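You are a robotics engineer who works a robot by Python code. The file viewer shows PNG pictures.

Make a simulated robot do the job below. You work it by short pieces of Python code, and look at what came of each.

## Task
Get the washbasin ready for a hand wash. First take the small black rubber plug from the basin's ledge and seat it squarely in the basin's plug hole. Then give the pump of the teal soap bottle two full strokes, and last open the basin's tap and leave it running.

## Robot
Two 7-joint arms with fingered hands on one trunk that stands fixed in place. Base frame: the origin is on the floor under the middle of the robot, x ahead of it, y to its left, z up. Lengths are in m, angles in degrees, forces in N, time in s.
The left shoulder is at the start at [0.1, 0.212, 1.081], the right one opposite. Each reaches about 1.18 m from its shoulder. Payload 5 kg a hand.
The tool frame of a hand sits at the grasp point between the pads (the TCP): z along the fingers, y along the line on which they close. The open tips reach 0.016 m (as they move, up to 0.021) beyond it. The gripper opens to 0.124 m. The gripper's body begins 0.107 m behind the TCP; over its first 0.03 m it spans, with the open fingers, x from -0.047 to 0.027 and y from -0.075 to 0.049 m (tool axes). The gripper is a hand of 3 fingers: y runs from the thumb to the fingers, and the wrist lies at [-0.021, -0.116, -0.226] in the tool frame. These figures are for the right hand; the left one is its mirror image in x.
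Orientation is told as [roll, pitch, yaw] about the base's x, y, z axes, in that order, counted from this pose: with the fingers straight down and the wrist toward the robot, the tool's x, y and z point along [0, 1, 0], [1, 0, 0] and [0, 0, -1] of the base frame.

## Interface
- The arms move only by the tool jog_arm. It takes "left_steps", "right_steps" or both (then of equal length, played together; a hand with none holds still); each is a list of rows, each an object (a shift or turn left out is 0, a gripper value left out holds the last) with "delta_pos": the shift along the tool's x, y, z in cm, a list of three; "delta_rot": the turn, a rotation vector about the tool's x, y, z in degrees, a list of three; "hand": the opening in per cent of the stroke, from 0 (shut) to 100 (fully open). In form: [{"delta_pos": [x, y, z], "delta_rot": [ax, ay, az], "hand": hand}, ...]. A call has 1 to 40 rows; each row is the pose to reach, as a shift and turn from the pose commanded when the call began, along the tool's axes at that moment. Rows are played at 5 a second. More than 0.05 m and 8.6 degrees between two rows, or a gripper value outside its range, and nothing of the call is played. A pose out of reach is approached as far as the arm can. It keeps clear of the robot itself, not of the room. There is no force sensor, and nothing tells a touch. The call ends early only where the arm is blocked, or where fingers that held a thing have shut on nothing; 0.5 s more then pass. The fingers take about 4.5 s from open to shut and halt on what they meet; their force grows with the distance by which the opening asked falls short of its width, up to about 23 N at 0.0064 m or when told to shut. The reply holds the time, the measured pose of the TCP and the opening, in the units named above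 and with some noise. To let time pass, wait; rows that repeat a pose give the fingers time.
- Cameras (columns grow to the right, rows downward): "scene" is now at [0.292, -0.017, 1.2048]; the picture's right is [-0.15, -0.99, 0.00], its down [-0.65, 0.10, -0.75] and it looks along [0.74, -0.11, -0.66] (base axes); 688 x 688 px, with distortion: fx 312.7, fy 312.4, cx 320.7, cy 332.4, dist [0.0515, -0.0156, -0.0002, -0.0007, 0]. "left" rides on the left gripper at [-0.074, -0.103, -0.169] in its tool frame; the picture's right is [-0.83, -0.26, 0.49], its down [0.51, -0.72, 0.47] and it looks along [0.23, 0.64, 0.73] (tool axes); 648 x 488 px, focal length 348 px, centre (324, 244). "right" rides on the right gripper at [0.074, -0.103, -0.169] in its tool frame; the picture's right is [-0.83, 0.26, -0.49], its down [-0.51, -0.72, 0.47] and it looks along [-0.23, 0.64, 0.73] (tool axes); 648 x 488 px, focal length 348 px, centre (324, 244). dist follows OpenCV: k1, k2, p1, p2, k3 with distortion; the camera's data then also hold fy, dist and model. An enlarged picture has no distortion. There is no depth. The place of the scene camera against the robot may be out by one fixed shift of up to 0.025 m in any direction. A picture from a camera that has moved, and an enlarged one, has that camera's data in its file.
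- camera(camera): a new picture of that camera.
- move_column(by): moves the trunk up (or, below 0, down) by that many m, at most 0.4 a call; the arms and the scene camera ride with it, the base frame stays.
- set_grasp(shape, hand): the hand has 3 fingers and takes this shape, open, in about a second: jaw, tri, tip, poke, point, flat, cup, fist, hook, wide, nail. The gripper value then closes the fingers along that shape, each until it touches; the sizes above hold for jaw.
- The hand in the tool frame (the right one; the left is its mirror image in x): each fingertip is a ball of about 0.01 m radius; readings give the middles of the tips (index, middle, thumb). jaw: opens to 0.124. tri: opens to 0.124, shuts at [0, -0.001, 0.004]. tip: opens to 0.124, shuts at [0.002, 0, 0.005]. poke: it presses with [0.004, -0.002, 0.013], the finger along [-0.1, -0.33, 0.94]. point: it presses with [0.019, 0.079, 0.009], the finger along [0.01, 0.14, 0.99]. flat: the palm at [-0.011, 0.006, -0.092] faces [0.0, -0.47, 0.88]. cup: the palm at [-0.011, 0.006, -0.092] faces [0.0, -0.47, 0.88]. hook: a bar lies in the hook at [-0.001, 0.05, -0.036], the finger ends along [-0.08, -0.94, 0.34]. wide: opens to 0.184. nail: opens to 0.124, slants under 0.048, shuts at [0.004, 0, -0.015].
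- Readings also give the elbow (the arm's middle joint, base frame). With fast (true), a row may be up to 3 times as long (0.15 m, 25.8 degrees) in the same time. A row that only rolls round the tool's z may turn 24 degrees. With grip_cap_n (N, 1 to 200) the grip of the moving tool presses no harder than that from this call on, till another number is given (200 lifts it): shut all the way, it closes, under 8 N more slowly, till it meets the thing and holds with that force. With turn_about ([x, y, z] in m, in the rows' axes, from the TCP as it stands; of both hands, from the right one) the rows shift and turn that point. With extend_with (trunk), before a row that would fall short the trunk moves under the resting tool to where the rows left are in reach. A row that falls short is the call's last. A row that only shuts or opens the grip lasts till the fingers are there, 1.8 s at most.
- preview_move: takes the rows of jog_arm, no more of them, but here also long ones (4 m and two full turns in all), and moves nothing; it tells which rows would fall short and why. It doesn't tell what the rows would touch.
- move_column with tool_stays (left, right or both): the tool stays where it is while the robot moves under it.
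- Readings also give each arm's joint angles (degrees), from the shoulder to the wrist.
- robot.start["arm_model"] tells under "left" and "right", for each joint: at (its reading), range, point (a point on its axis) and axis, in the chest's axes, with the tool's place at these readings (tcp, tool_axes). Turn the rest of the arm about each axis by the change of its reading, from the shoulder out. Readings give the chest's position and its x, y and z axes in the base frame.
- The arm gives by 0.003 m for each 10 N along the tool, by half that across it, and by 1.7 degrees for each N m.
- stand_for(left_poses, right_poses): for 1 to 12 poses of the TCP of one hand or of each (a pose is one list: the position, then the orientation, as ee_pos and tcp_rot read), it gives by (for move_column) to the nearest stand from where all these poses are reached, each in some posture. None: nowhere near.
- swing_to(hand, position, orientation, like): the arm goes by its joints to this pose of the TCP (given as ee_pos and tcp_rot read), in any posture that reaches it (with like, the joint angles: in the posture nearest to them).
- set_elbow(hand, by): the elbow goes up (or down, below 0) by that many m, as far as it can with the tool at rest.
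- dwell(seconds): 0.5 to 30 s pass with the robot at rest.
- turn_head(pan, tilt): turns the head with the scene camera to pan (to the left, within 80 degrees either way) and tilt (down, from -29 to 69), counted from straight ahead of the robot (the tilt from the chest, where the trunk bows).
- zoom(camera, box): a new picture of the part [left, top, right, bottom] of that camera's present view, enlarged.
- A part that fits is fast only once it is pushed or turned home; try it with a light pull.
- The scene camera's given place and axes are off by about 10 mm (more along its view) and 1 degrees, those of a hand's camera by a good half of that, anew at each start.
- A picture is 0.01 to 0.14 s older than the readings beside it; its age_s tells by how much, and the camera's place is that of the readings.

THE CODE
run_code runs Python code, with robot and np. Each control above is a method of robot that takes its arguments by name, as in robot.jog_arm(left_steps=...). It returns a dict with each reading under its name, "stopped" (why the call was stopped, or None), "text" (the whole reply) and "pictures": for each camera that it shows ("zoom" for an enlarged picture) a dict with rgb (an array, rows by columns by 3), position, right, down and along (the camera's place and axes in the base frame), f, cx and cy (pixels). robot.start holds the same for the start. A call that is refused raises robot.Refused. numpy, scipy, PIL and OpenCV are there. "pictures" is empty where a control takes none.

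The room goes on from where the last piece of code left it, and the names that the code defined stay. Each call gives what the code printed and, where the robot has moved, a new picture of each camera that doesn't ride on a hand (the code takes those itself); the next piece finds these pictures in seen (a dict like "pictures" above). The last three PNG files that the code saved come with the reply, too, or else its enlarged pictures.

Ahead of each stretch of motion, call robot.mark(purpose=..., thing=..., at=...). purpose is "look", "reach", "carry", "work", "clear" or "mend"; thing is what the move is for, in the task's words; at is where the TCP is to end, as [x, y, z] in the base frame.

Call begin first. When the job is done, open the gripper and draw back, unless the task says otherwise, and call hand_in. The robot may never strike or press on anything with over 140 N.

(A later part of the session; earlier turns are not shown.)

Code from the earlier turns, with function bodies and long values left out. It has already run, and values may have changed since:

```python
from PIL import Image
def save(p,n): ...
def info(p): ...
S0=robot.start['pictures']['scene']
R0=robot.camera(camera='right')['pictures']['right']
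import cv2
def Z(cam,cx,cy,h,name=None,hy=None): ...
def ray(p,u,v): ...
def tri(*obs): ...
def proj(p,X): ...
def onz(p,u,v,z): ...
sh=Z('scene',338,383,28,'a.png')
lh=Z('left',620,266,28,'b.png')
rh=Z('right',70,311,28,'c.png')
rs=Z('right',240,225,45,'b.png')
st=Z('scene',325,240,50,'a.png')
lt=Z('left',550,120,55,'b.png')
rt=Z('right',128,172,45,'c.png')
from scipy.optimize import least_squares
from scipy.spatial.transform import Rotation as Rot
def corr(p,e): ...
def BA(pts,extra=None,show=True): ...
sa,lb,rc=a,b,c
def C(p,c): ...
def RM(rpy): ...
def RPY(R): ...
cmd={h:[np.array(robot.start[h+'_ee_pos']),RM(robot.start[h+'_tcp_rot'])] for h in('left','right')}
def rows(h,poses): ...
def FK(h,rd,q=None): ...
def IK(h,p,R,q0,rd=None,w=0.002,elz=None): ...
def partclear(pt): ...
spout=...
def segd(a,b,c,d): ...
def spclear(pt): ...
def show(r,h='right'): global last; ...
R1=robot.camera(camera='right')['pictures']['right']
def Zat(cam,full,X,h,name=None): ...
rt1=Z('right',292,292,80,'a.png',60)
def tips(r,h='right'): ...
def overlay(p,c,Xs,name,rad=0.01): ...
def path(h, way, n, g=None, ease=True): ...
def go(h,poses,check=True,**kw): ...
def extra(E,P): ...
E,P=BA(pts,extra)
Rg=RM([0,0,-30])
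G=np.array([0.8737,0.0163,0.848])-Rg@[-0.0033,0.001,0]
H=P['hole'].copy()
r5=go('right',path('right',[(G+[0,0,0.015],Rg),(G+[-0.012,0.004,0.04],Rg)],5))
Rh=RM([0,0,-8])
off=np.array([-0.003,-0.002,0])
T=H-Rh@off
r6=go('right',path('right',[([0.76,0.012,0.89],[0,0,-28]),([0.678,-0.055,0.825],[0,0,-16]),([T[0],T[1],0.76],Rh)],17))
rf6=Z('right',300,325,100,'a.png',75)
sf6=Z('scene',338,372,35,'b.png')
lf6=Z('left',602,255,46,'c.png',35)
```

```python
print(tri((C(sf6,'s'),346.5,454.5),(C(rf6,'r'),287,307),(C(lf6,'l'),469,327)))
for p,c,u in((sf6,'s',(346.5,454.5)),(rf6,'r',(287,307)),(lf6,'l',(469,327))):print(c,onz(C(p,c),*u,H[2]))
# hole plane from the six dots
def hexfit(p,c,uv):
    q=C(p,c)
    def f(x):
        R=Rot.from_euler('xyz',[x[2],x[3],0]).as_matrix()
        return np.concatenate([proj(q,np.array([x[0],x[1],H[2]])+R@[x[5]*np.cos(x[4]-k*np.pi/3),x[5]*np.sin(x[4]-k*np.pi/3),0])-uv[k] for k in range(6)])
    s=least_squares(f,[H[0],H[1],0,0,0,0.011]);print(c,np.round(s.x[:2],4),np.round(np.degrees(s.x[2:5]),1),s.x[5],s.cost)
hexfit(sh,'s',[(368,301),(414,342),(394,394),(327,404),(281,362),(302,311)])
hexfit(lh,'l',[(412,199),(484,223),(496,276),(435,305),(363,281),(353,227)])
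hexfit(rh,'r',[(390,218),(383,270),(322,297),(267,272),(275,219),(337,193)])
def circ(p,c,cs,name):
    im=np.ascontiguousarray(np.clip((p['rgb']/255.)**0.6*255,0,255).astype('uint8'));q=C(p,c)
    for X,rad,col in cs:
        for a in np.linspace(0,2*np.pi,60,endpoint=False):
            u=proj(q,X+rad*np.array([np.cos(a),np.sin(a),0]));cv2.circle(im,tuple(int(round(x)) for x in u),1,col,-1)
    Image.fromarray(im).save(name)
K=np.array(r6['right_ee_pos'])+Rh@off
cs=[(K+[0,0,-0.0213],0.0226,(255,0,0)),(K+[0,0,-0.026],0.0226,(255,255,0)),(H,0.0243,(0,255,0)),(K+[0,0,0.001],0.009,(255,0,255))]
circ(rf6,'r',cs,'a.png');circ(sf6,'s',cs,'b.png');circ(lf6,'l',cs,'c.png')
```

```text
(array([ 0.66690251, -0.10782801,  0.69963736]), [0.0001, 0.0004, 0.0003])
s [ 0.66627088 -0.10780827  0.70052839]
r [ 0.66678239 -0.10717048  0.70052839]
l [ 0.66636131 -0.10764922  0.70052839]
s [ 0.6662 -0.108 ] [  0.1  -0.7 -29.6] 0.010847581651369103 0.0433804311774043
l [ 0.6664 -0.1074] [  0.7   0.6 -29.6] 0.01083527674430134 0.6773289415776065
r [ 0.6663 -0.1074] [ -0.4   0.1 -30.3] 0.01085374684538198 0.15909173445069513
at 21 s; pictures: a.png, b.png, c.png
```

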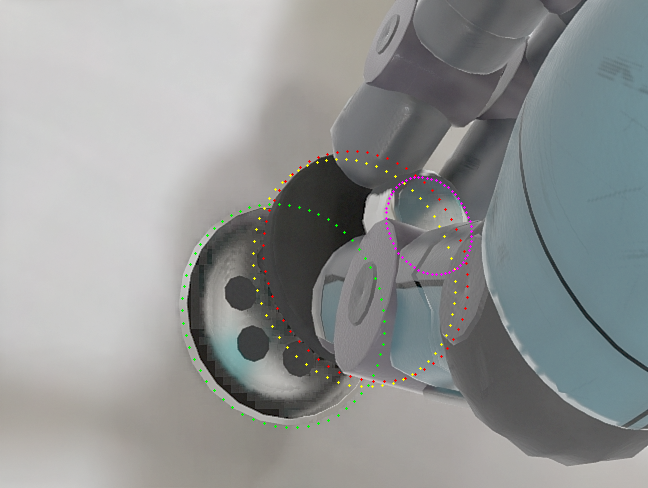

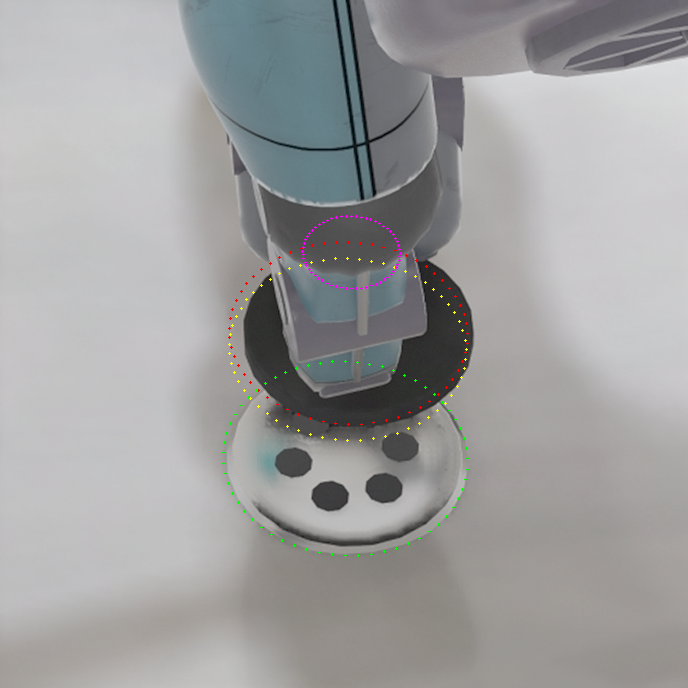

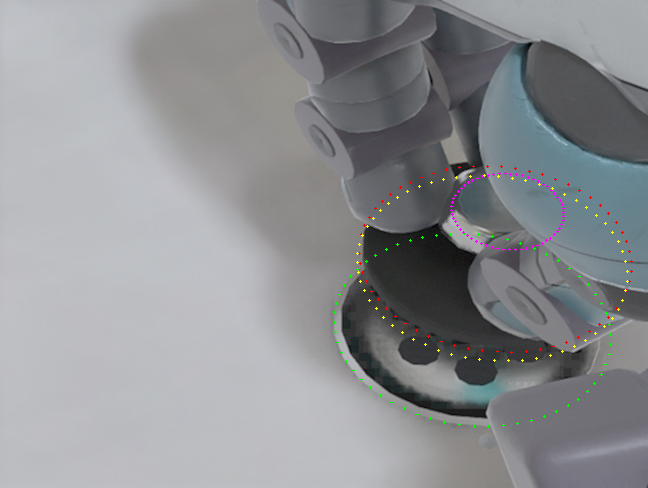

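```python
T=cmd['right'][0]+[-0.0005,0.0017,0];T[2]=0.7265
robot.mark(purpose='carry',thing='black rubber plug',at=[float(x) for x in T])
r7=go('right',path('right',[(T+[0,0,0.015],Rh),(T,Rh)],7))
rf7=Z('right',310,325,80,'a.png',60)
sf7=Z('scene',338,380,28,'b.png')
lf7=Z('left',608,262,40,'c.png',30)
cs=[(H,0.0243,(0,255,0))]
circ(rf7,'r',cs,'a.png');circ(sf7,'s',cs,'b.png');circ(lf7,'l',cs,'c.png')
```

```text
t 22.9 stopped None
ee_pos=[0.6677, -0.1032, 0.7286]
tcp_rot=[-0.1, -0.1, -8.0]
opening=0.0088
fingertips=[[0.0077, 0.0112, 0.0051], [-0.0143, 0.0122, 0.0051], [-0.0006, -0.019, 0.004]]
joint angles=[133.1, 43.0, -115.8, 126.4, 42.6, -75.5, 103.6]
elbow=[0.4694, -0.5149, 1.1084]
chest [0.0829, 0.0001, 1.093] spout clear 0.154
cmd [ 0.668  -0.1031  0.7265] [ 0.  0. -8.]
at 23 s; pictures: scene, a.png, b.png, c.png
```

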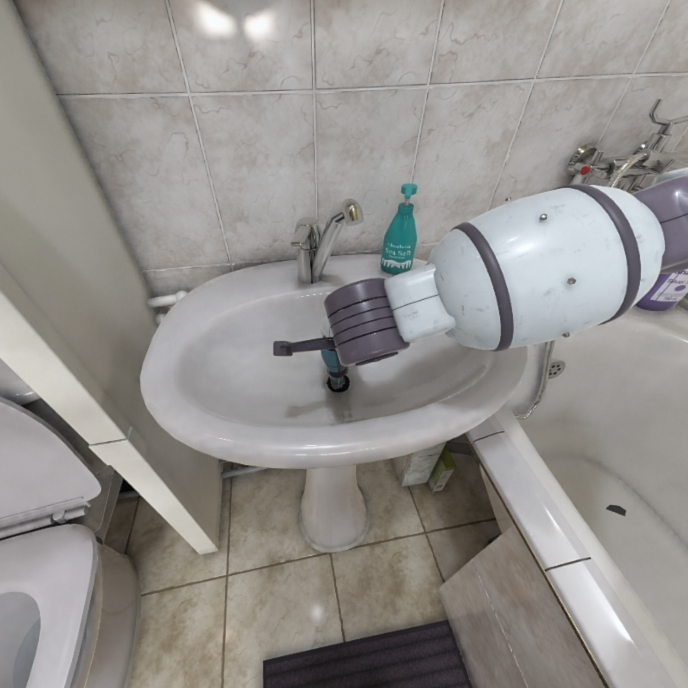

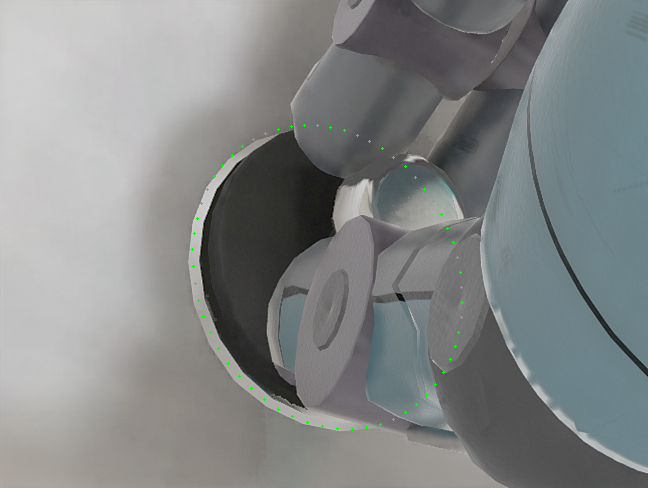

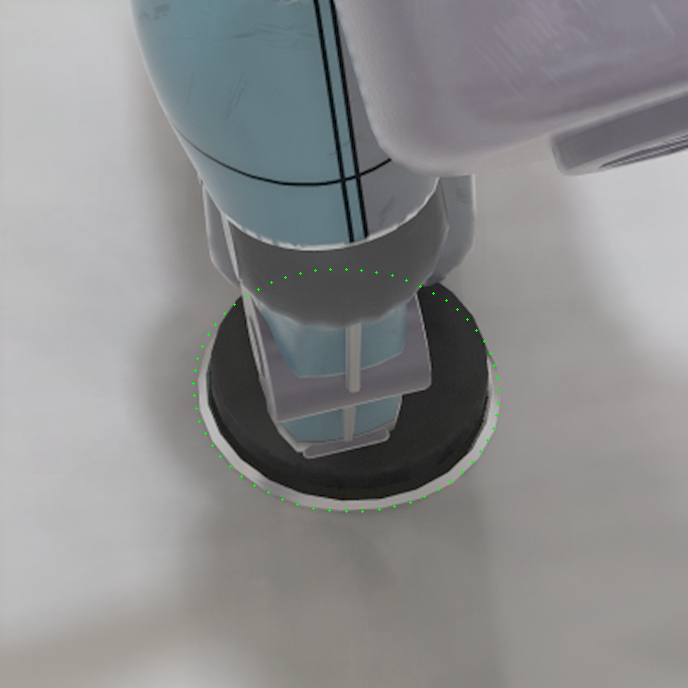

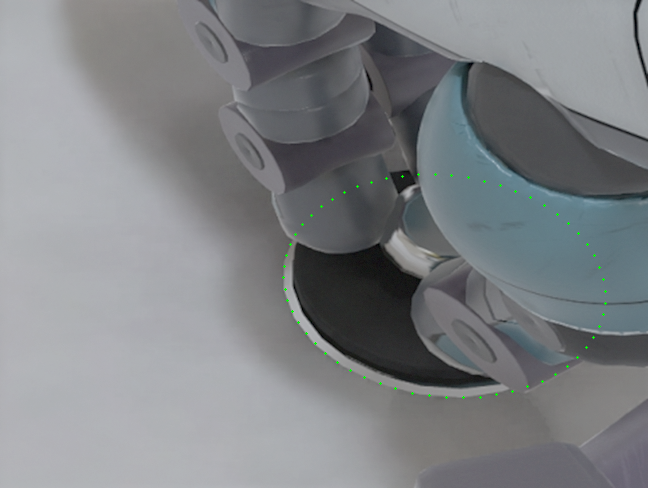

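```python
robot.mark(purpose='work',thing='black rubber plug',at=[float(x) for x in T-[0,0,.002]])
r8=go('right',[(T-[0,0,.001],Rh,None),(T-[0,0,.002],Rh,None)],check=False)
rf8=Z('right',310,325,80,'a.png',60)
sf8=Z('scene',338,380,28,'b.png')
circ(rf8,'r',cs,'a.png');circ(sf8,'s',cs,'b.png')
```

```text
t 23.6 stopped None
ee_pos=[0.6683, -0.1034, 0.7278]
tcp_rot=[0.0, -0.1, -8.0]
opening=0.0088
fingertips=[[0.0077, 0.0112, 0.0051], [-0.0143, 0.0122, 0.0051], [-0.0006, -0.019, 0.004]]
joint angles=[133.0, 43.1, -115.7, 126.4, 42.4, -75.5, 103.7]
elbow=[0.4708, -0.52, 1.1102]
chest [0.0827, 0.0, 1.0931] spout clear 0.154
cmd [ 0.668  -0.1031  0.7245] [ 0.  0. -8.]
at 24 s; pictures: scene, a.png, b.png
```

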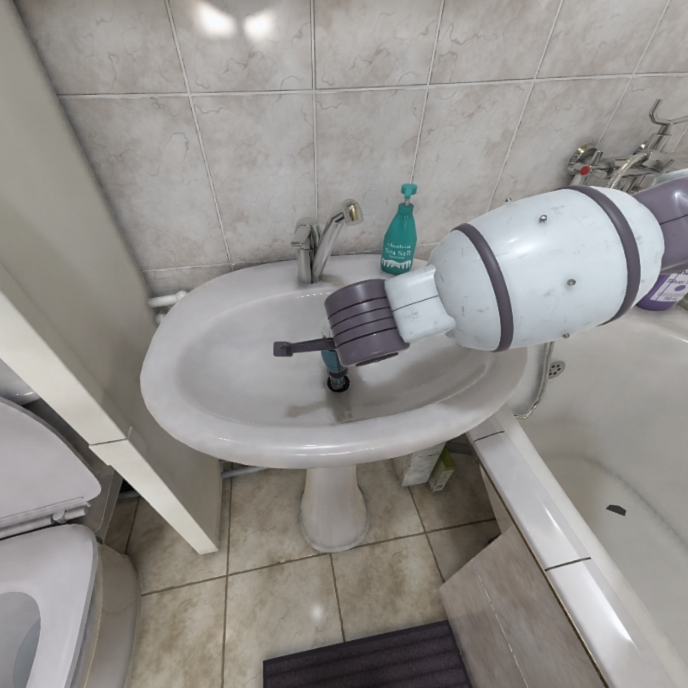

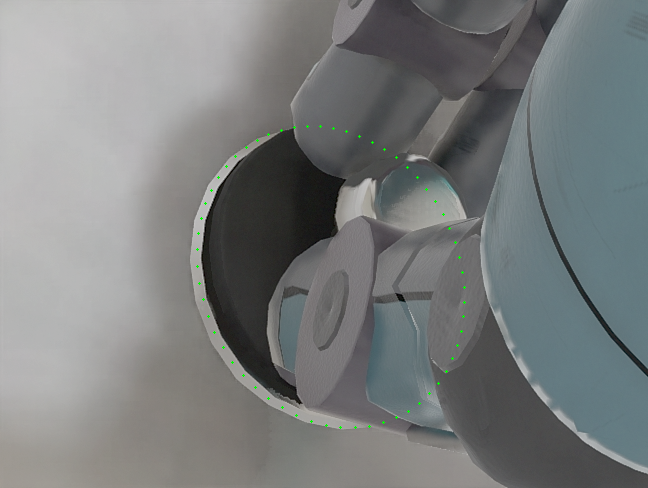

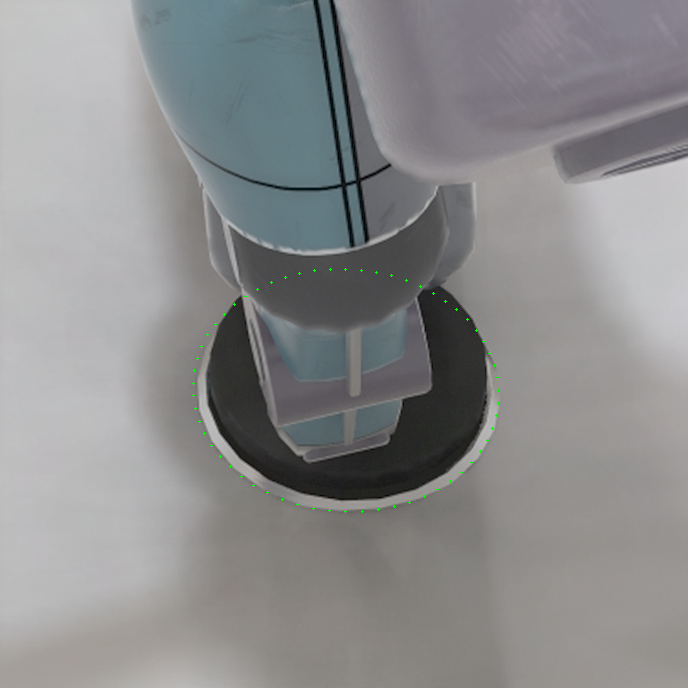

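```python
T2=T.copy();T2[2]=0.7275
robot.mark(purpose='clear',thing='black rubber plug',at=[0.655,-0.125,0.80])
cmd0=cmd['right'];cmd['right']=[T2,Rh]
pp=path('right',[(T2+[0,0,0.03],Rh),([0.655,-0.125,0.80],[0,0,-6])],7,g=30);cmd['right']=cmd0
r9=go('right',[(T2,Rh,12),(T2,Rh,30)]+pp)
R9=robot.camera(camera='right')['pictures']['right']
rf9=Zat('right',R9,H+[0,0,.01],45);circ(rf9,'r',cs,'a.png')
sf9=Z('scene',338,380,28);circ(sf9,'s',cs,'b.png')
lf9=Z('left',608,262,40,None,30);circ(lf9,'l',cs,'c.png')
for n,p,c,u in(('showerhead',R0,'r',(509,386)),('bathspout',R0,'r',(470,484)),('bathspout R1',R1,'r',(598,481)),('bs scene',S0,'s',(686,243)),('bs root',S0,'s',(615,215)),('cradle',S0,'s',(665,125))):
    print(n,[np.round(onz(C(p,c),*u,z),2).tolist() for z in(0.85,0.95,1.05,1.15)])
```

```text
t 26.8 stopped None
ee_pos=[0.6552, -0.125, 0.8004]
tcp_rot=[0.1, -0.2, -6.1]
opening=0.0381
fingertips=[[0.0079, 0.0282, 0.0045], [-0.0155, 0.029, 0.0049], [-0.0004, -0.0303, 0.0032]]
joint angles=[140.5, 48.6, -113.2, 131.3, 50.1, -76.0, 97.4]
elbow=[0.4345, -0.5451, 1.1432]
chest [0.086, -0.0007, 1.0878] spout clear 0.136
cmd [ 0.655 -0.125  0.8  ] [ 0.  0. -6.]
showerhead [[0.9, -1.04, 0.85], [0.82, -0.9, 0.95], [0.75, -0.77, 1.05], [0.67, -0.63, 1.15]]
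bathspout [[0.65, -0.9, 0.85], [0.62, -0.79, 0.95], [0.59, -0.68, 1.05], [0.56, -0.57, 1.15]]
bathspout R1 [[0.63, -0.88, 0.85], [0.62, -0.69, 0.95], [0.62, -0.49, 1.05], [0.62, -0.29, 1.15]]
bs scene [[0.79, -0.89, 0.85], [0.65, -0.63, 0.95], [0.5, -0.37, 1.05], [0.35, -0.12, 1.15]]
bs root [[0.95, -0.87, 0.85], [0.76, -0.62, 0.95], [0.56, -0.37, 1.05], [0.37, -0.11, 1.15]]
cradle [[1.8, -1.94, 0.85], [1.36, -1.37, 0.95], [0.91, -0.8, 1.05], [0.47, -0.24, 1.15]]
at 27 s; pictures: scene, a.png, b.png, c.png
```

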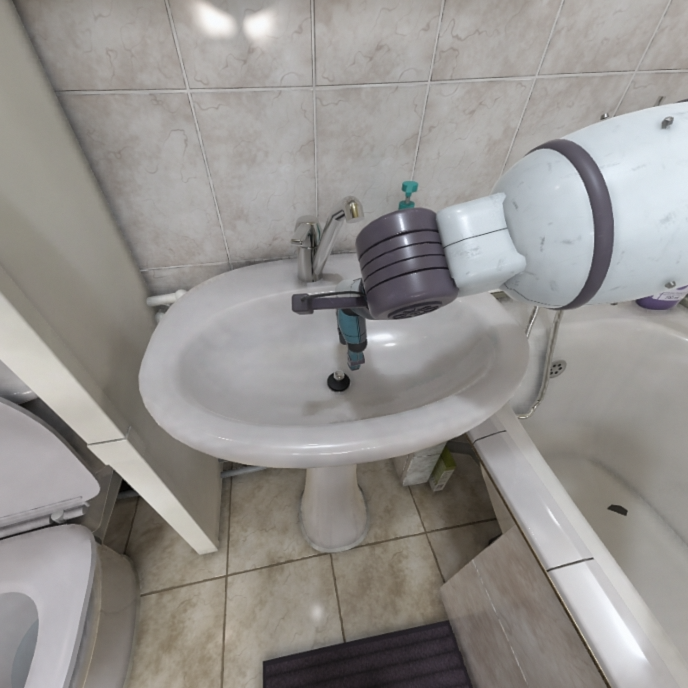

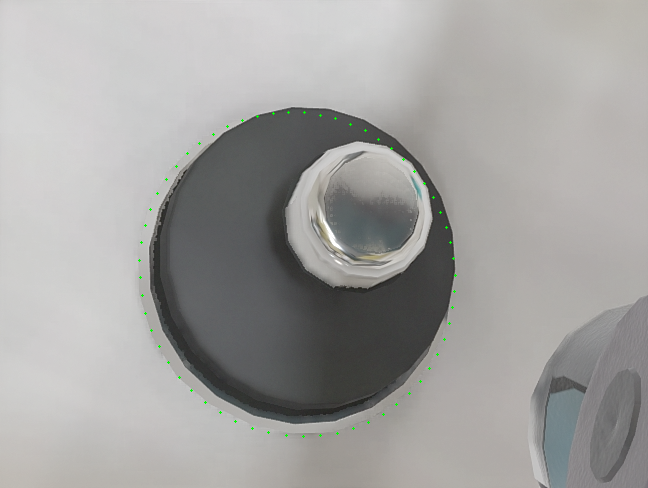

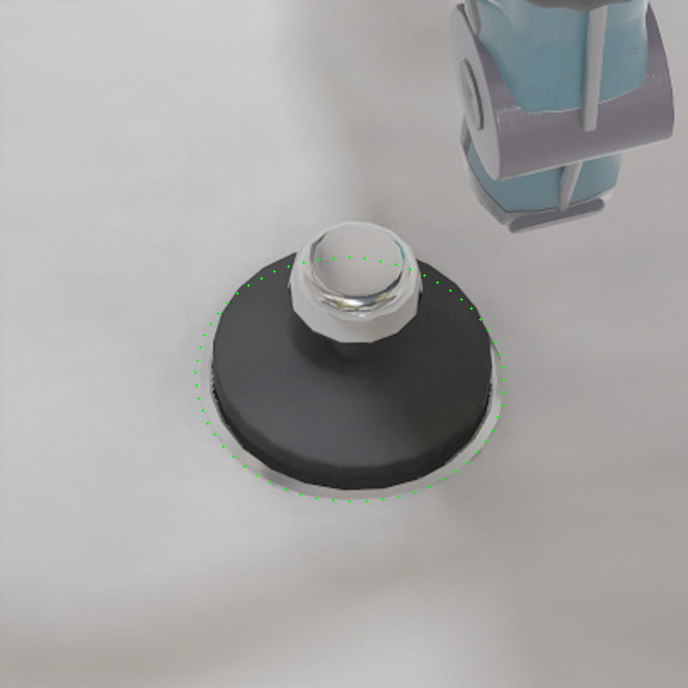

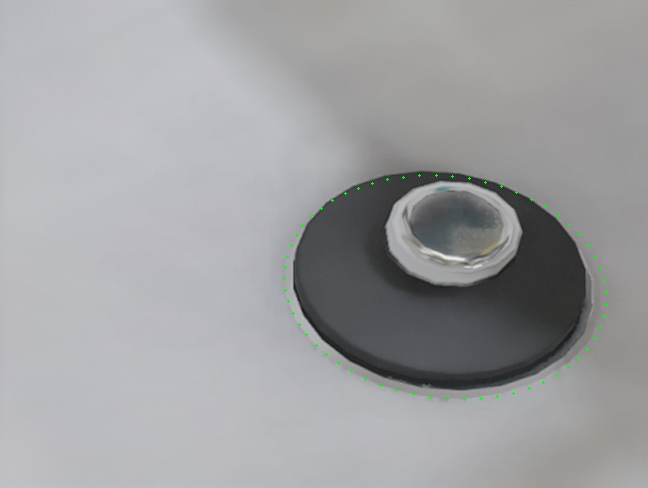

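```python
print('knob now',tri((C(rf9,'r'),371,203),(C(sf9,'s'),357,262),(C(lf9,'l'),457,222)))
Rp=RM([0,-18,0]);PU=P['pump'].copy()
tipc=np.array([0.004,-0.002,0.013])-0.01*np.array([-0.1,-0.33,0.94])
hov=PU+[0,0,0.01+0.03]-Rp@tipc;print(hov)
robot.mark(purpose='reach',thing='pump of the teal soap bottle',at=[float(x) for x in hov])
r=robot.set_grasp(shape='poke',hand='right');show(r)
pp=path('right',[([0.65,-0.23,0.88],[0,-6,-4]),([0.72,-0.28,1.02],[0,-14,0]),(hov+[-0.04,0,0.012],Rp),(hov,Rp)],19)
q=np.array(r['right_joint angles']);mn=9
for p,R,g in pp:
    q,pt,e=IK('right',p,R,q);cam=p+R@[0.074,-0.103,-0.169]
    d=min(segd(cam,cam,spout[2],spout[3]),segd(p,p+R@[0,0.02,-0.12],spout[2],spout[3]));mn=min(mn,d,spclear(pt))
    print(np.round(p,3),np.round(q),np.round(pt[3],2),round(e,3),round(spclear(pt),3),round(d,3))
if mn>0.1:
    r10=go('right',pp,grip_cap_n=200)
    R10=robot.camera(camera='right')['pictures']['right'];save(R10,'a.png')
    rf10=Zat('right',R10,PU,60,'b.png')
    sf10=Z('scene',408,185,35,'c.png')
```

```text
knob now (array([ 0.66786081, -0.10806331,  0.72608609]), [0.0005, 0.0004, 0.0002])
[ 0.85259591 -0.27643375  1.03930751]
t 28.4 stopped None
ee_pos=[0.6548, -0.125, 0.8004]
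tcp_rot=[0.1, -0.1, -6.1]
opening=0.0
fingertips=[[0.0024, 0.01, 0.0065], [-0.0124, -0.003, -0.0529], [0.0154, 0.0005, -0.0476]]
joint angles=[140.5, 48.6, -113.2, 131.3, 50.1, -75.9, 97.4]
elbow=[0.4355, -0.5486, 1.1451]
chest [0.0856, -0.0009, 1.0878] spout clear 0.136
[ 0.654 -0.136  0.806] [ 141.   50. -113.  132.   50.  -76.   96.] [ 0.43 -0.56  1.15] 0.0 0.139 0.092
[ 0.653 -0.151  0.814] [ 142.   53. -113.  133.   50.  -75.   95.] [ 0.41 -0.57  1.15] 0.0 0.144 0.089
[ 0.651 -0.168  0.824] [ 143.   55. -114.  134.   50.  -75.   93.] [ 0.39 -0.59  1.15] 0.0 0.151 0.088
[ 0.651 -0.187  0.837] [ 145.   58. -114.  135.   50.  -74.   90.] [ 0.37 -0.6   1.15] 0.0 0.161 0.091
[ 0.65  -0.205  0.852] [ 146.   62. -113.  136.   50.  -73.   87.] [ 0.35 -0.62  1.15] 0.0 0.173 0.098
[ 0.65  -0.222  0.869] [ 148.   64. -113.  136.   51.  -73.   84.] [ 0.33 -0.63  1.15] 0.0 0.187 0.109
[ 0.65  -0.235  0.888] [ 150.   67. -112.  136.   52.  -72.   81.] [ 0.31 -0.64  1.15] 0.0 0.2 0.12
[ 0.656 -0.247  0.913] [ 152.   69. -111.  136.   54.  -71.   78.] [ 0.29 -0.65  1.15] 0.0 0.213 0.129
[ 0.666 -0.259  0.941] [ 154.   70. -110.  135.   57.  -70.   73.] [ 0.28 -0.65  1.15] 0.0 0.226 0.136
[ 0.68  -0.269  0.97 ] [ 156.   71. -109.  132.   59.  -69.   70.] [ 0.27 -0.65  1.16] 0.0 0.239 0.141
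[ 0.697 -0.276  0.995] [ 157.   70. -108.  130.   61.  -68.   66.] [ 0.27 -0.65  1.16] 0.0 0.249 0.144
[ 0.714 -0.28   1.015] [ 158.   70. -107.  127.   62.  -67.   65.] [ 0.28 -0.65  1.17] 0.0 0.254 0.146
[ 0.732 -0.28   1.028] [ 158.   68. -107.  125.   61.  -66.   64.] [ 0.29 -0.64  1.18] 0.0 0.254 0.148
[ 0.756 -0.278  1.039] [ 158.   66. -106.  122.   61.  -65.   64.] [ 0.3  -0.64  1.18] 0.0 0.25 0.151
[ 0.782 -0.277  1.047] [ 157.   64. -106.  119.   60.  -63.   63.] [ 0.31 -0.63  1.19] 0.0 0.245 0.156
[ 0.805 -0.276  1.051] [ 156.   63. -106.  116.   60.  -62.   62.] [ 0.32 -0.62  1.19] 0.0 0.239 0.164
[ 0.824 -0.276  1.05 ] [ 156.   61. -106.  113.   60.  -61.   62.] [ 0.34 -0.61  1.19] 0.0 0.234 0.172
[ 0.84  -0.276  1.045] [ 155.   60. -107.  111.   60.  -59.   61.] [ 0.35 -0.61  1.19] 0.0 0.227 0.176
[ 0.853 -0.276  1.039] [ 154.   59. -107.  109.   59.  -58.   61.] [ 0.35 -0.6   1.19] 0.0 0.222 0.169
at 28 s; pictures: scene
```

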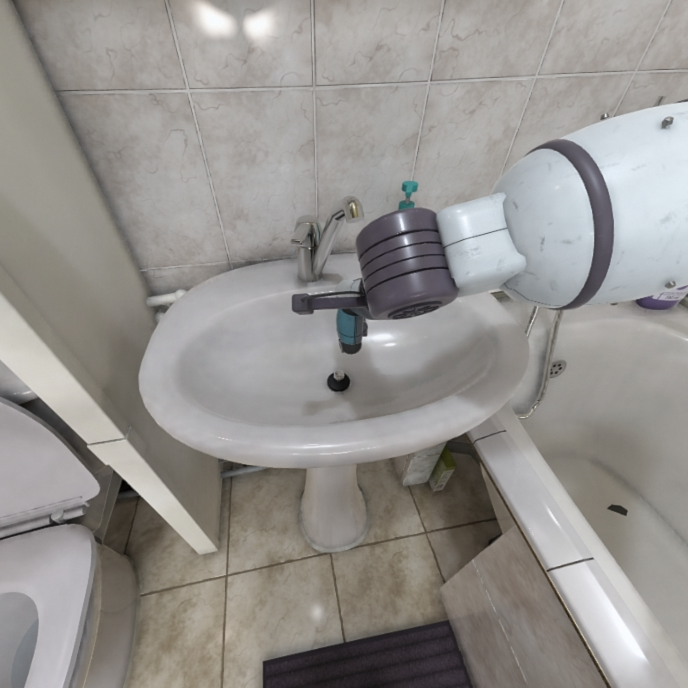

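```python
pp=path('right',[([0.648,-0.21,0.835],[0,-6,-4]),([0.72,-0.28,1.02],[0,-14,0]),(hov+[-0.04,0,0.012],Rp),(hov+[-0.005,0,0],Rp)],19)
r10=go('right',pp,grip_cap_n=200)
R10=robot.camera(camera='right')['pictures']['right'];save(R10,'a.png')
rf10=Zat('right',R10,PU,60);overlay(rf10,'r',[tips(r10)[0],PU],'b.png')
sf10=Z('scene',408,182,35);overlay(sf10,'s',[tips(r10)[0],PU],'c.png');print(tips(r10))
```

```text
t 32.7 stopped None
ee_pos=[0.8491, -0.2771, 1.0385]
tcp_rot=[0.0, -17.7, 0.1]
opening=0.0
fingertips=[[0.0052, 0.0013, 0.004], [-0.0122, -0.0041, -0.0569], [0.0094, -0.0048, -0.0499]]
joint angles=[148.2, 59.8, -99.5, 109.3, 58.4, -61.2, 59.1]
elbow=[0.3567, -0.6041, 1.1715]
chest [0.0859, -0.001, 1.0877] spout clear 0.223
cmd [ 0.8476 -0.2764  1.0393] [  0. -18.   0.]
[[ 0.85154551 -0.27189572  1.0350846 ]
 [ 0.82791593 -0.28933699  1.0914599 ]
 [ 0.8293396  -0.26773447  1.08457845]]
at 33 s; pictures: scene, a.png, b.png, c.png
```

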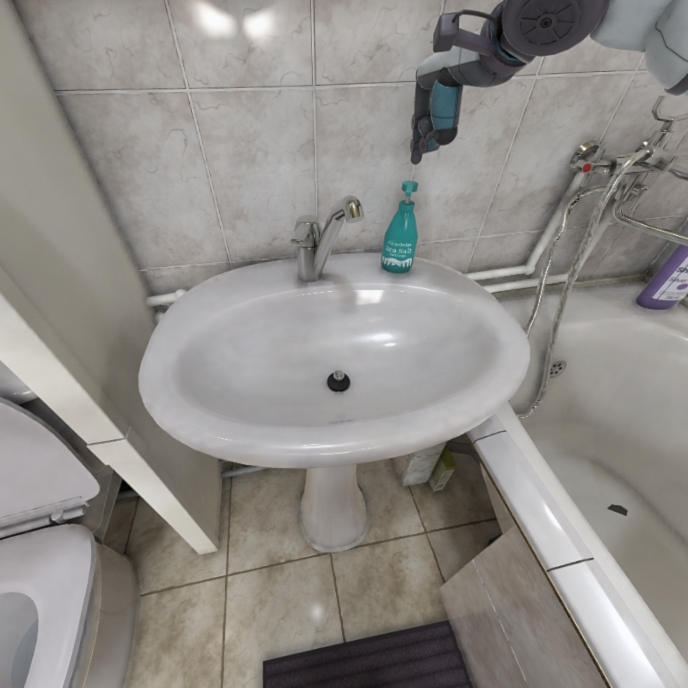

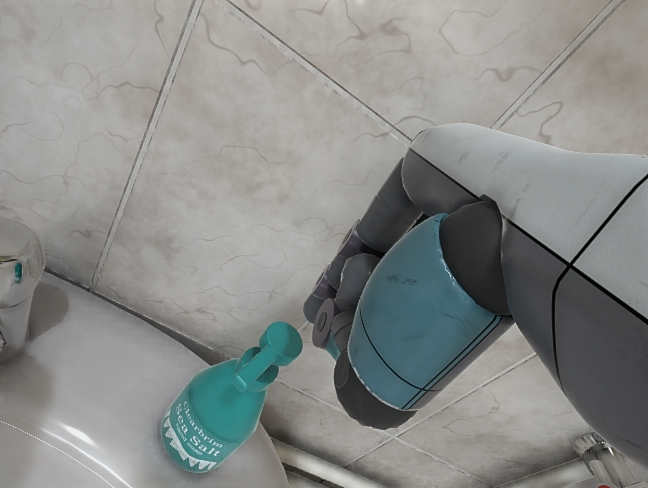

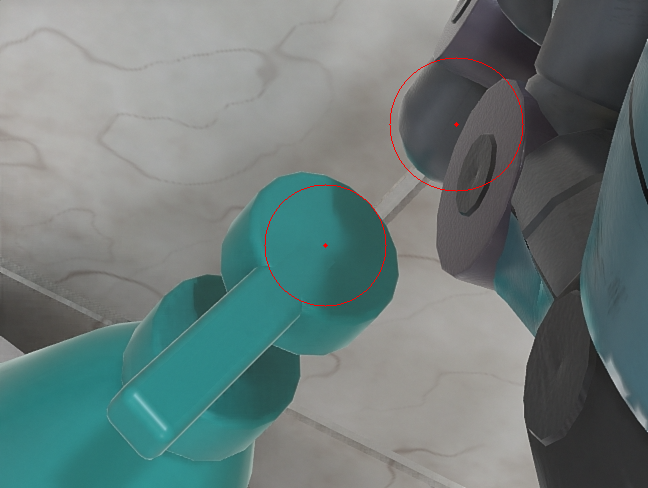

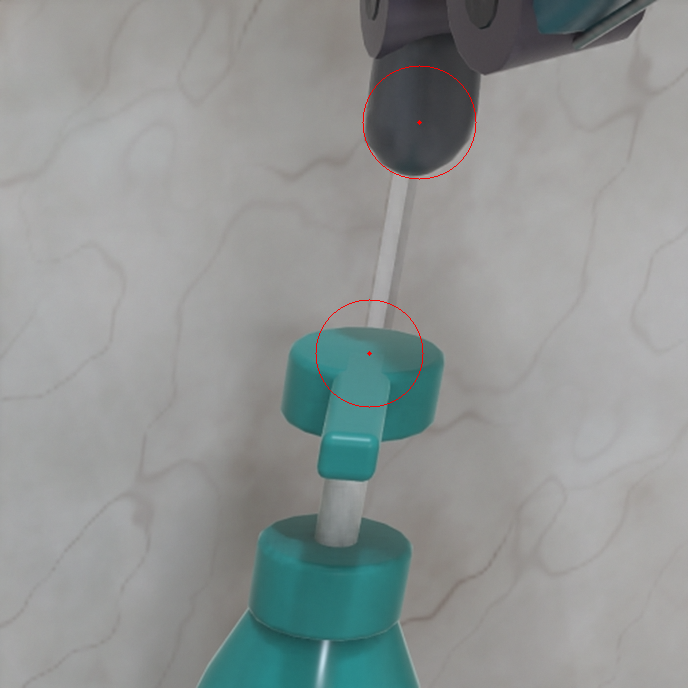

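```python
PU2,res=tri((C(rf10,'r'),323,251),(C(sf10,'s'),366,352),(C(rs,'r'),407,97));print(PU2,res)
def zat(p,c,u,v,xy):
    o,d=ray(C(p,c),u,v);t=(np.array(xy)-o[:2])@d[:2]/(d[:2]@d[:2]);return o[2]+t*d[2]
print('top',zat(sf10,'s',366,352,PU2[:2]),'head bottom',zat(sf10,'s',358,413,PU2[:2]),'collar',zat(sf10,'s',335,539,PU2[:2]))
tipc=np.array(r10['right_fingertips'][0])
CT=PU2+[0,0,0.01]-Rp@tipc-[0.001,-0.0005,0];print(CT)
robot.mark(purpose='work',thing='pump of the teal soap bottle',at=[float(x) for x in CT-[0,0,.022]])
r11=go('right',[(CT+[dx,0,dz],Rp,None) for dx,dz in((-.002,.022),(0,.012),(0,.004),(0,-.002),(0,-.008),(0,-.014),(0,-.019),(0,-.022))])
print(tips(r11)[0])
rf11=Z('right',305,335,80,'a.png',60)
sf11=Z('scene',408,182,35,'b.png')
```

```text
[ 0.85426211 -0.27135692  0.99628045] [0.0005, 0.0007, 0.0005]
top 0.9965980207115224 head bottom 0.9859879007306498 collar 0.9631099753401888
[ 0.85078967 -0.27605692  1.00968295]
t 34.6 stopped None
ee_pos=[0.8498, -0.2756, 0.993]
tcp_rot=[0.2, -18.3, 0.1]
opening=0.0
fingertips=[[0.0043, 0.0013, 0.0042], [-0.0122, -0.0041, -0.0569], [0.0091, -0.0036, -0.0506]]
joint angles=[144.8, 60.4, -100.9, 110.6, 53.3, -58.6, 62.7]
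elbow=[0.3546, -0.6102, 1.1568]
chest [0.0838, -0.0, 1.0883] spout clear 0.192
cmd [ 0.8508 -0.2761  0.9877] [  0. -18.   0.]
[ 0.85234077 -0.27128092  0.98943488]
at 35 s; pictures: scene, a.png, b.png
```

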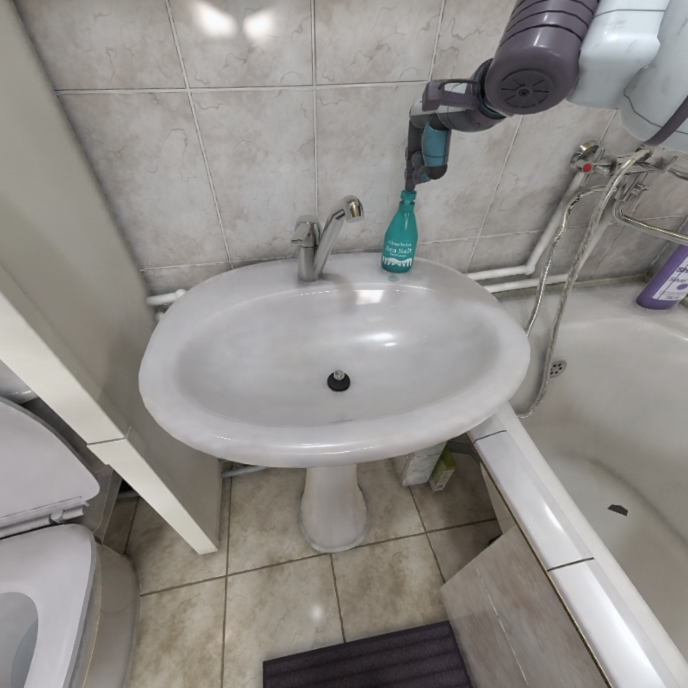

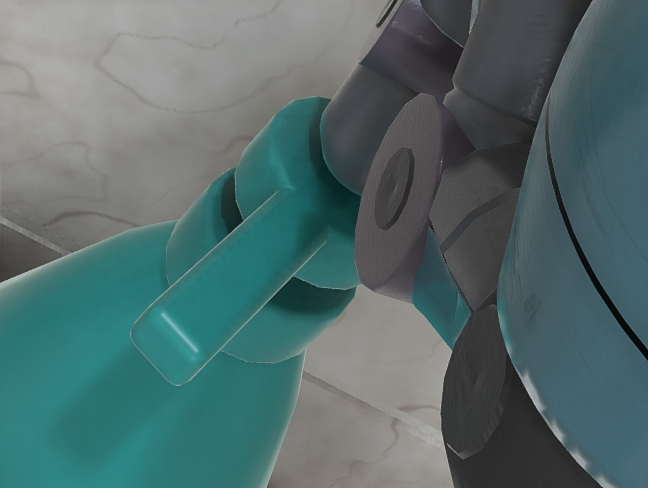

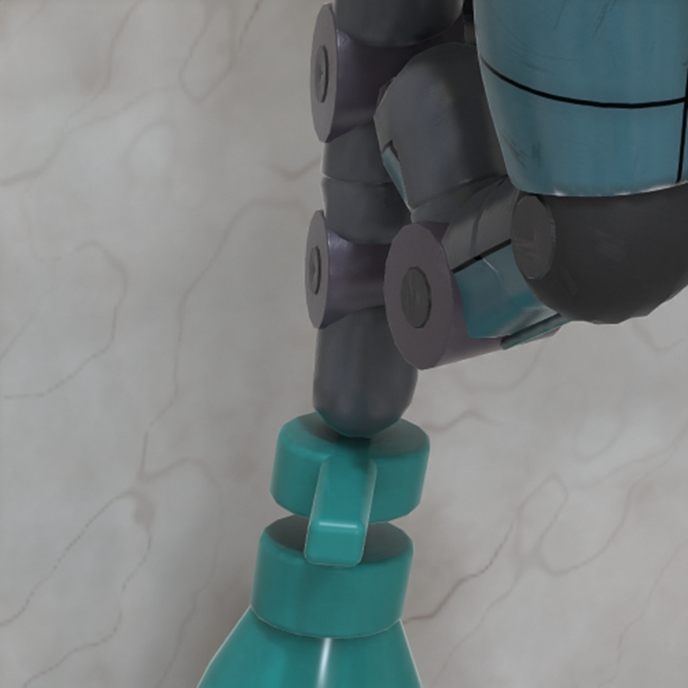

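```python
r12=go('right',[(CT+[0,0,-.024],Rp,None),(CT+[0,0,-.026],Rp,None)],check=False)
print(tips(r12)[0])
sf12=Z('scene',408,182,35,'b.png');sw12=Z('scene',400,240,60,'c.png')
```

```text
t 36.2 stopped None
ee_pos=[0.8497, -0.2746, 0.9913]
tcp_rot=[0.3, -18.4, 0.0]
opening=0.0
fingertips=[[0.0043, 0.0013, 0.0042], [-0.0122, -0.0041, -0.0569], [0.008, -0.005, -0.0503]]
joint angles=[144.5, 60.4, -100.9, 110.7, 52.8, -58.5, 63.1]
elbow=[0.3543, -0.6124, 1.1514]
chest [0.0834, -0.0001, 1.0884] spout clear 0.19
cmd [ 0.8508 -0.2761  0.9837] [  0. -18.   0.]
[ 0.85225214 -0.27027807  0.98774648]
at 36 s; pictures: scene, b.png, c.png
```

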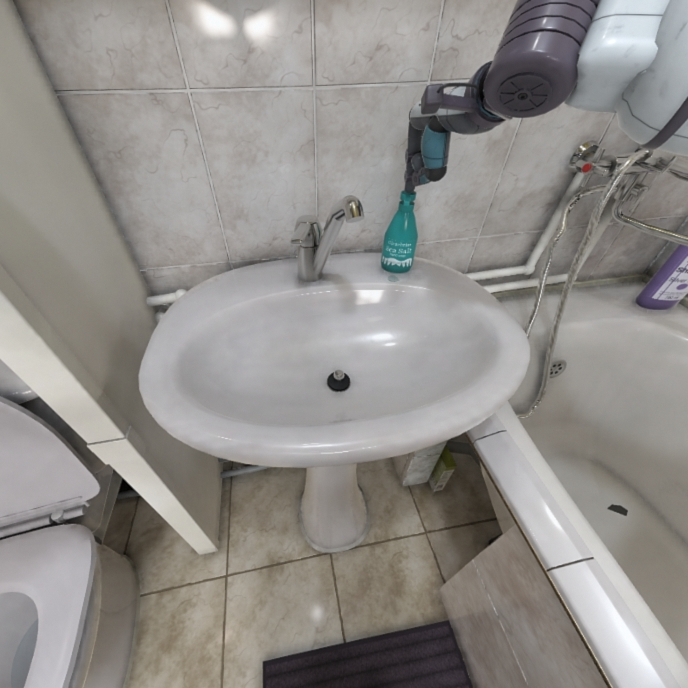

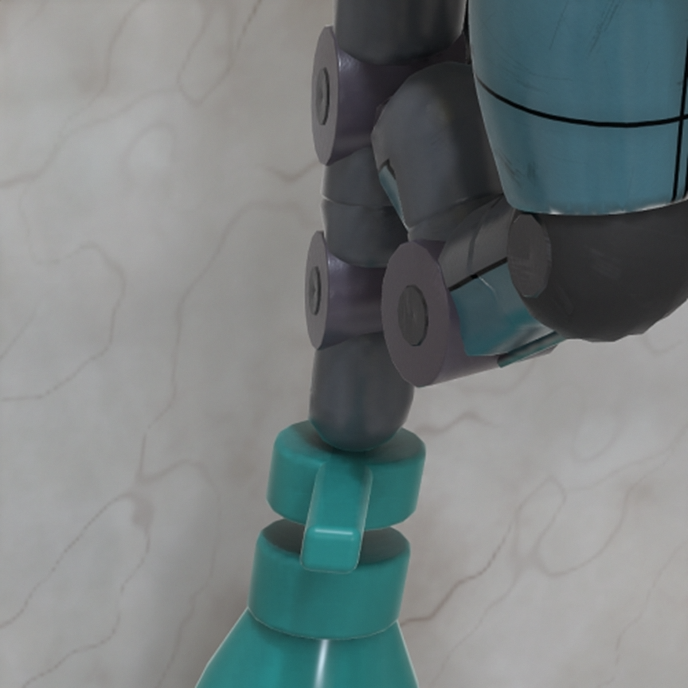

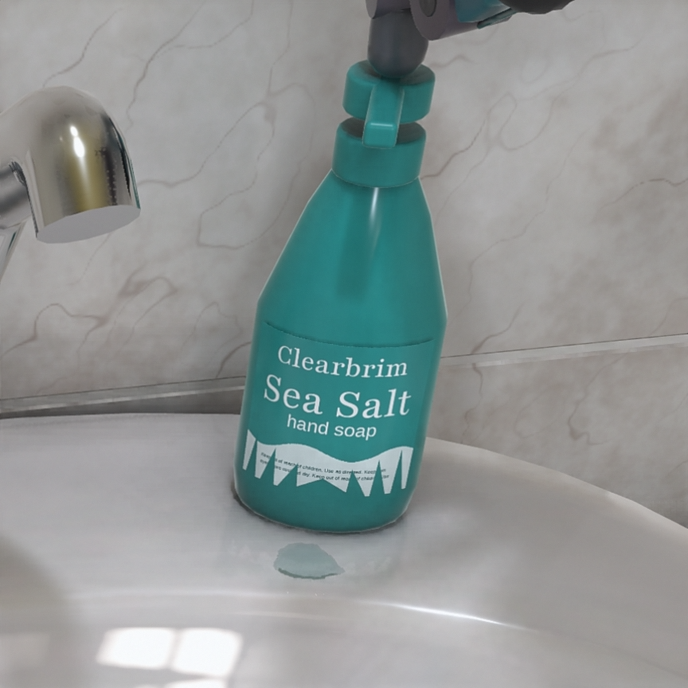

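```python
robot.mark(purpose='work',thing='pump of the teal soap bottle',at=[float(x) for x in CT+[0,0,.006]])
r13=go('right',[(CT+[0,0,dz],Rp,None) for dz in(-.021,-.013,-.005,.002,.006)],check=False)
sf13=Z('scene',408,182,35,'b.png')
```

```text
t 37.7 stopped None
ee_pos=[0.8513, -0.2753, 1.0139]
tcp_rot=[0.1, -17.9, 0.1]
opening=0.0
fingertips=[[0.0051, 0.0009, 0.0038], [-0.0122, -0.0041, -0.0569], [0.008, -0.005, -0.0503]]
joint angles=[146.4, 60.0, -100.3, 109.7, 55.9, -59.9, 60.8]
elbow=[0.3583, -0.608, 1.1629]
chest [0.0845, 0.0003, 1.089] spout clear 0.206
cmd [ 0.8508 -0.2761  1.0157] [  0. -18.   0.]
at 38 s; pictures: scene, b.png
```

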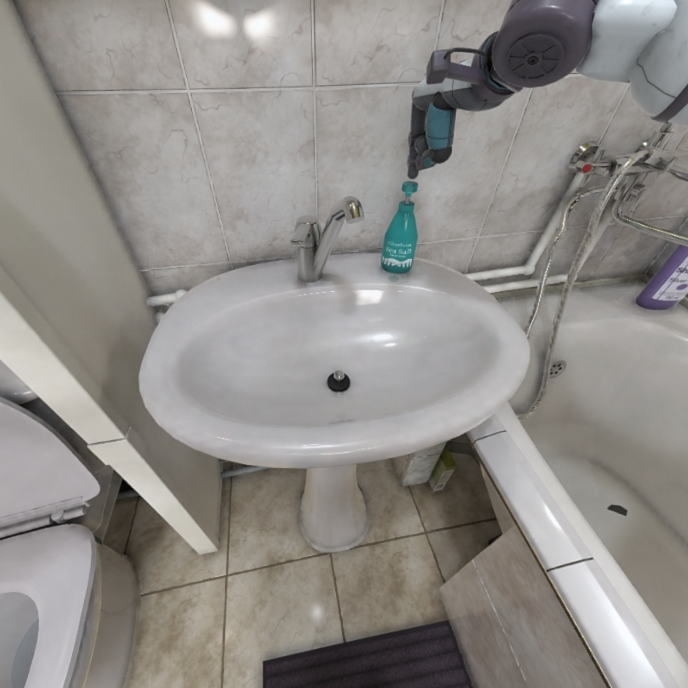

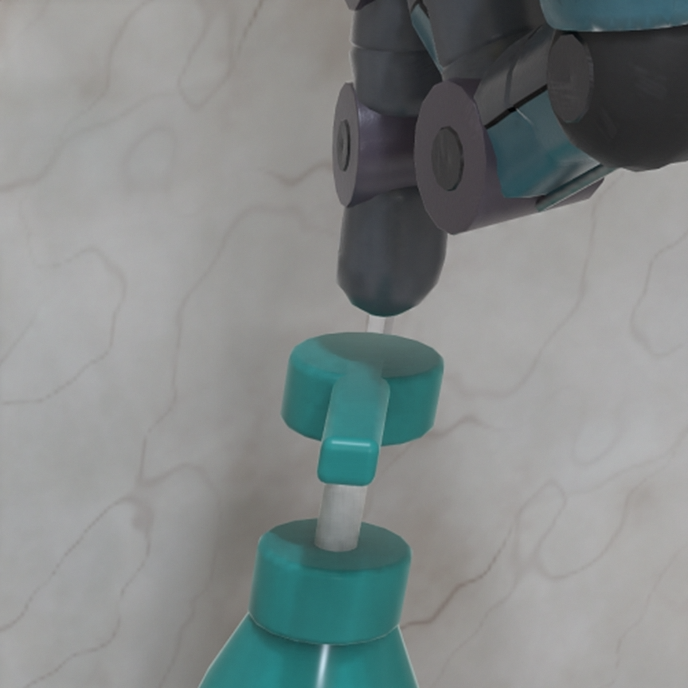

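```python
robot.mark(purpose='work',thing='pump of the teal soap bottle',at=[float(x) for x in CT-[0,0,.026]])
r14=go('right',[(CT+[0.0005,-0.0005,dz],Rp,None) for dz in(.001,-.005,-.011,-.017,-.022,-.025,-.0265)],check=False)
sf14=Z('scene',408,182,35,'b.png');sw14=Z('scene',400,240,60,'c.png')
for k in('levtip','levroot','cap'):print(k,P[k])
print('spout end',tri((C(st,'s'),548,226),(C(rt,'r'),292,420),(C(lb,'l'),634,192)))
print('spout top',tri((C(st,'s'),520,75),(C(rt,'r'),335,290)))
print('spout knee',tri((C(st,'s'),425,190),(C(lt,'l'),478,115),(C(rt,'r'),390,275),(C(rt1,'r'),420,280)))
print('spout root',tri((C(st,'s'),298,545),(C(lt,'l'),290,340)))
print('seam z',zat(st,'s',228,392,P['cap'][:2]),'base z',zat(st,'s',238,605,P['cap'][:2]))
print('lever w',83/st['f']*((P['levtip']-C(st,'s')['position'])@st['along']),'t',42/st['f']*((P['levtip']-C(st,'s')['position'])@st['along']))
```

```text
t 39.6 stopped None
ee_pos=[0.8504, -0.276, 0.9918]
tcp_rot=[0.1, -18.4, 0.0]
opening=0.0
fingertips=[[0.0037, 0.0024, 0.0038], [-0.0122, -0.0041, -0.0569], [0.008, -0.005, -0.0503]]
joint angles=[143.7, 60.5, -100.1, 110.6, 52.5, -58.6, 62.8]
elbow=[0.3594, -0.6117, 1.1515]
chest [0.0835, -0.0, 1.0886] spout clear 0.191
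cmd [ 0.8513 -0.2766  0.9832] [  0. -18.   0.]
levtip [ 0.78910763 -0.05484377  0.93835175]
levroot [ 0.84892675 -0.07917527  0.94229063]
cap [ 0.86578034 -0.0851802   0.94487088]
spout end (array([ 0.7273513 , -0.13689537,  0.99472874]), [0.0012, 0.0007, 0.001])
spout top (array([ 0.74459741, -0.13342348,  1.0217275 ]), [0.0016, 0.0016])
spout knee (array([ 0.78918936, -0.12394794,  0.97835464]), [0.0007, 0.002, 0.0009, 0.0017])
spout root (array([ 0.85076208, -0.10372383,  0.84902477]), [0.0028, 0.0028])
seam z 0.8911512317198194 base z 0.8185700329647716
lever w 0.020739099983827555 t 0.01049448432916575
at 41 s; pictures: scene, b.png, c.png
```

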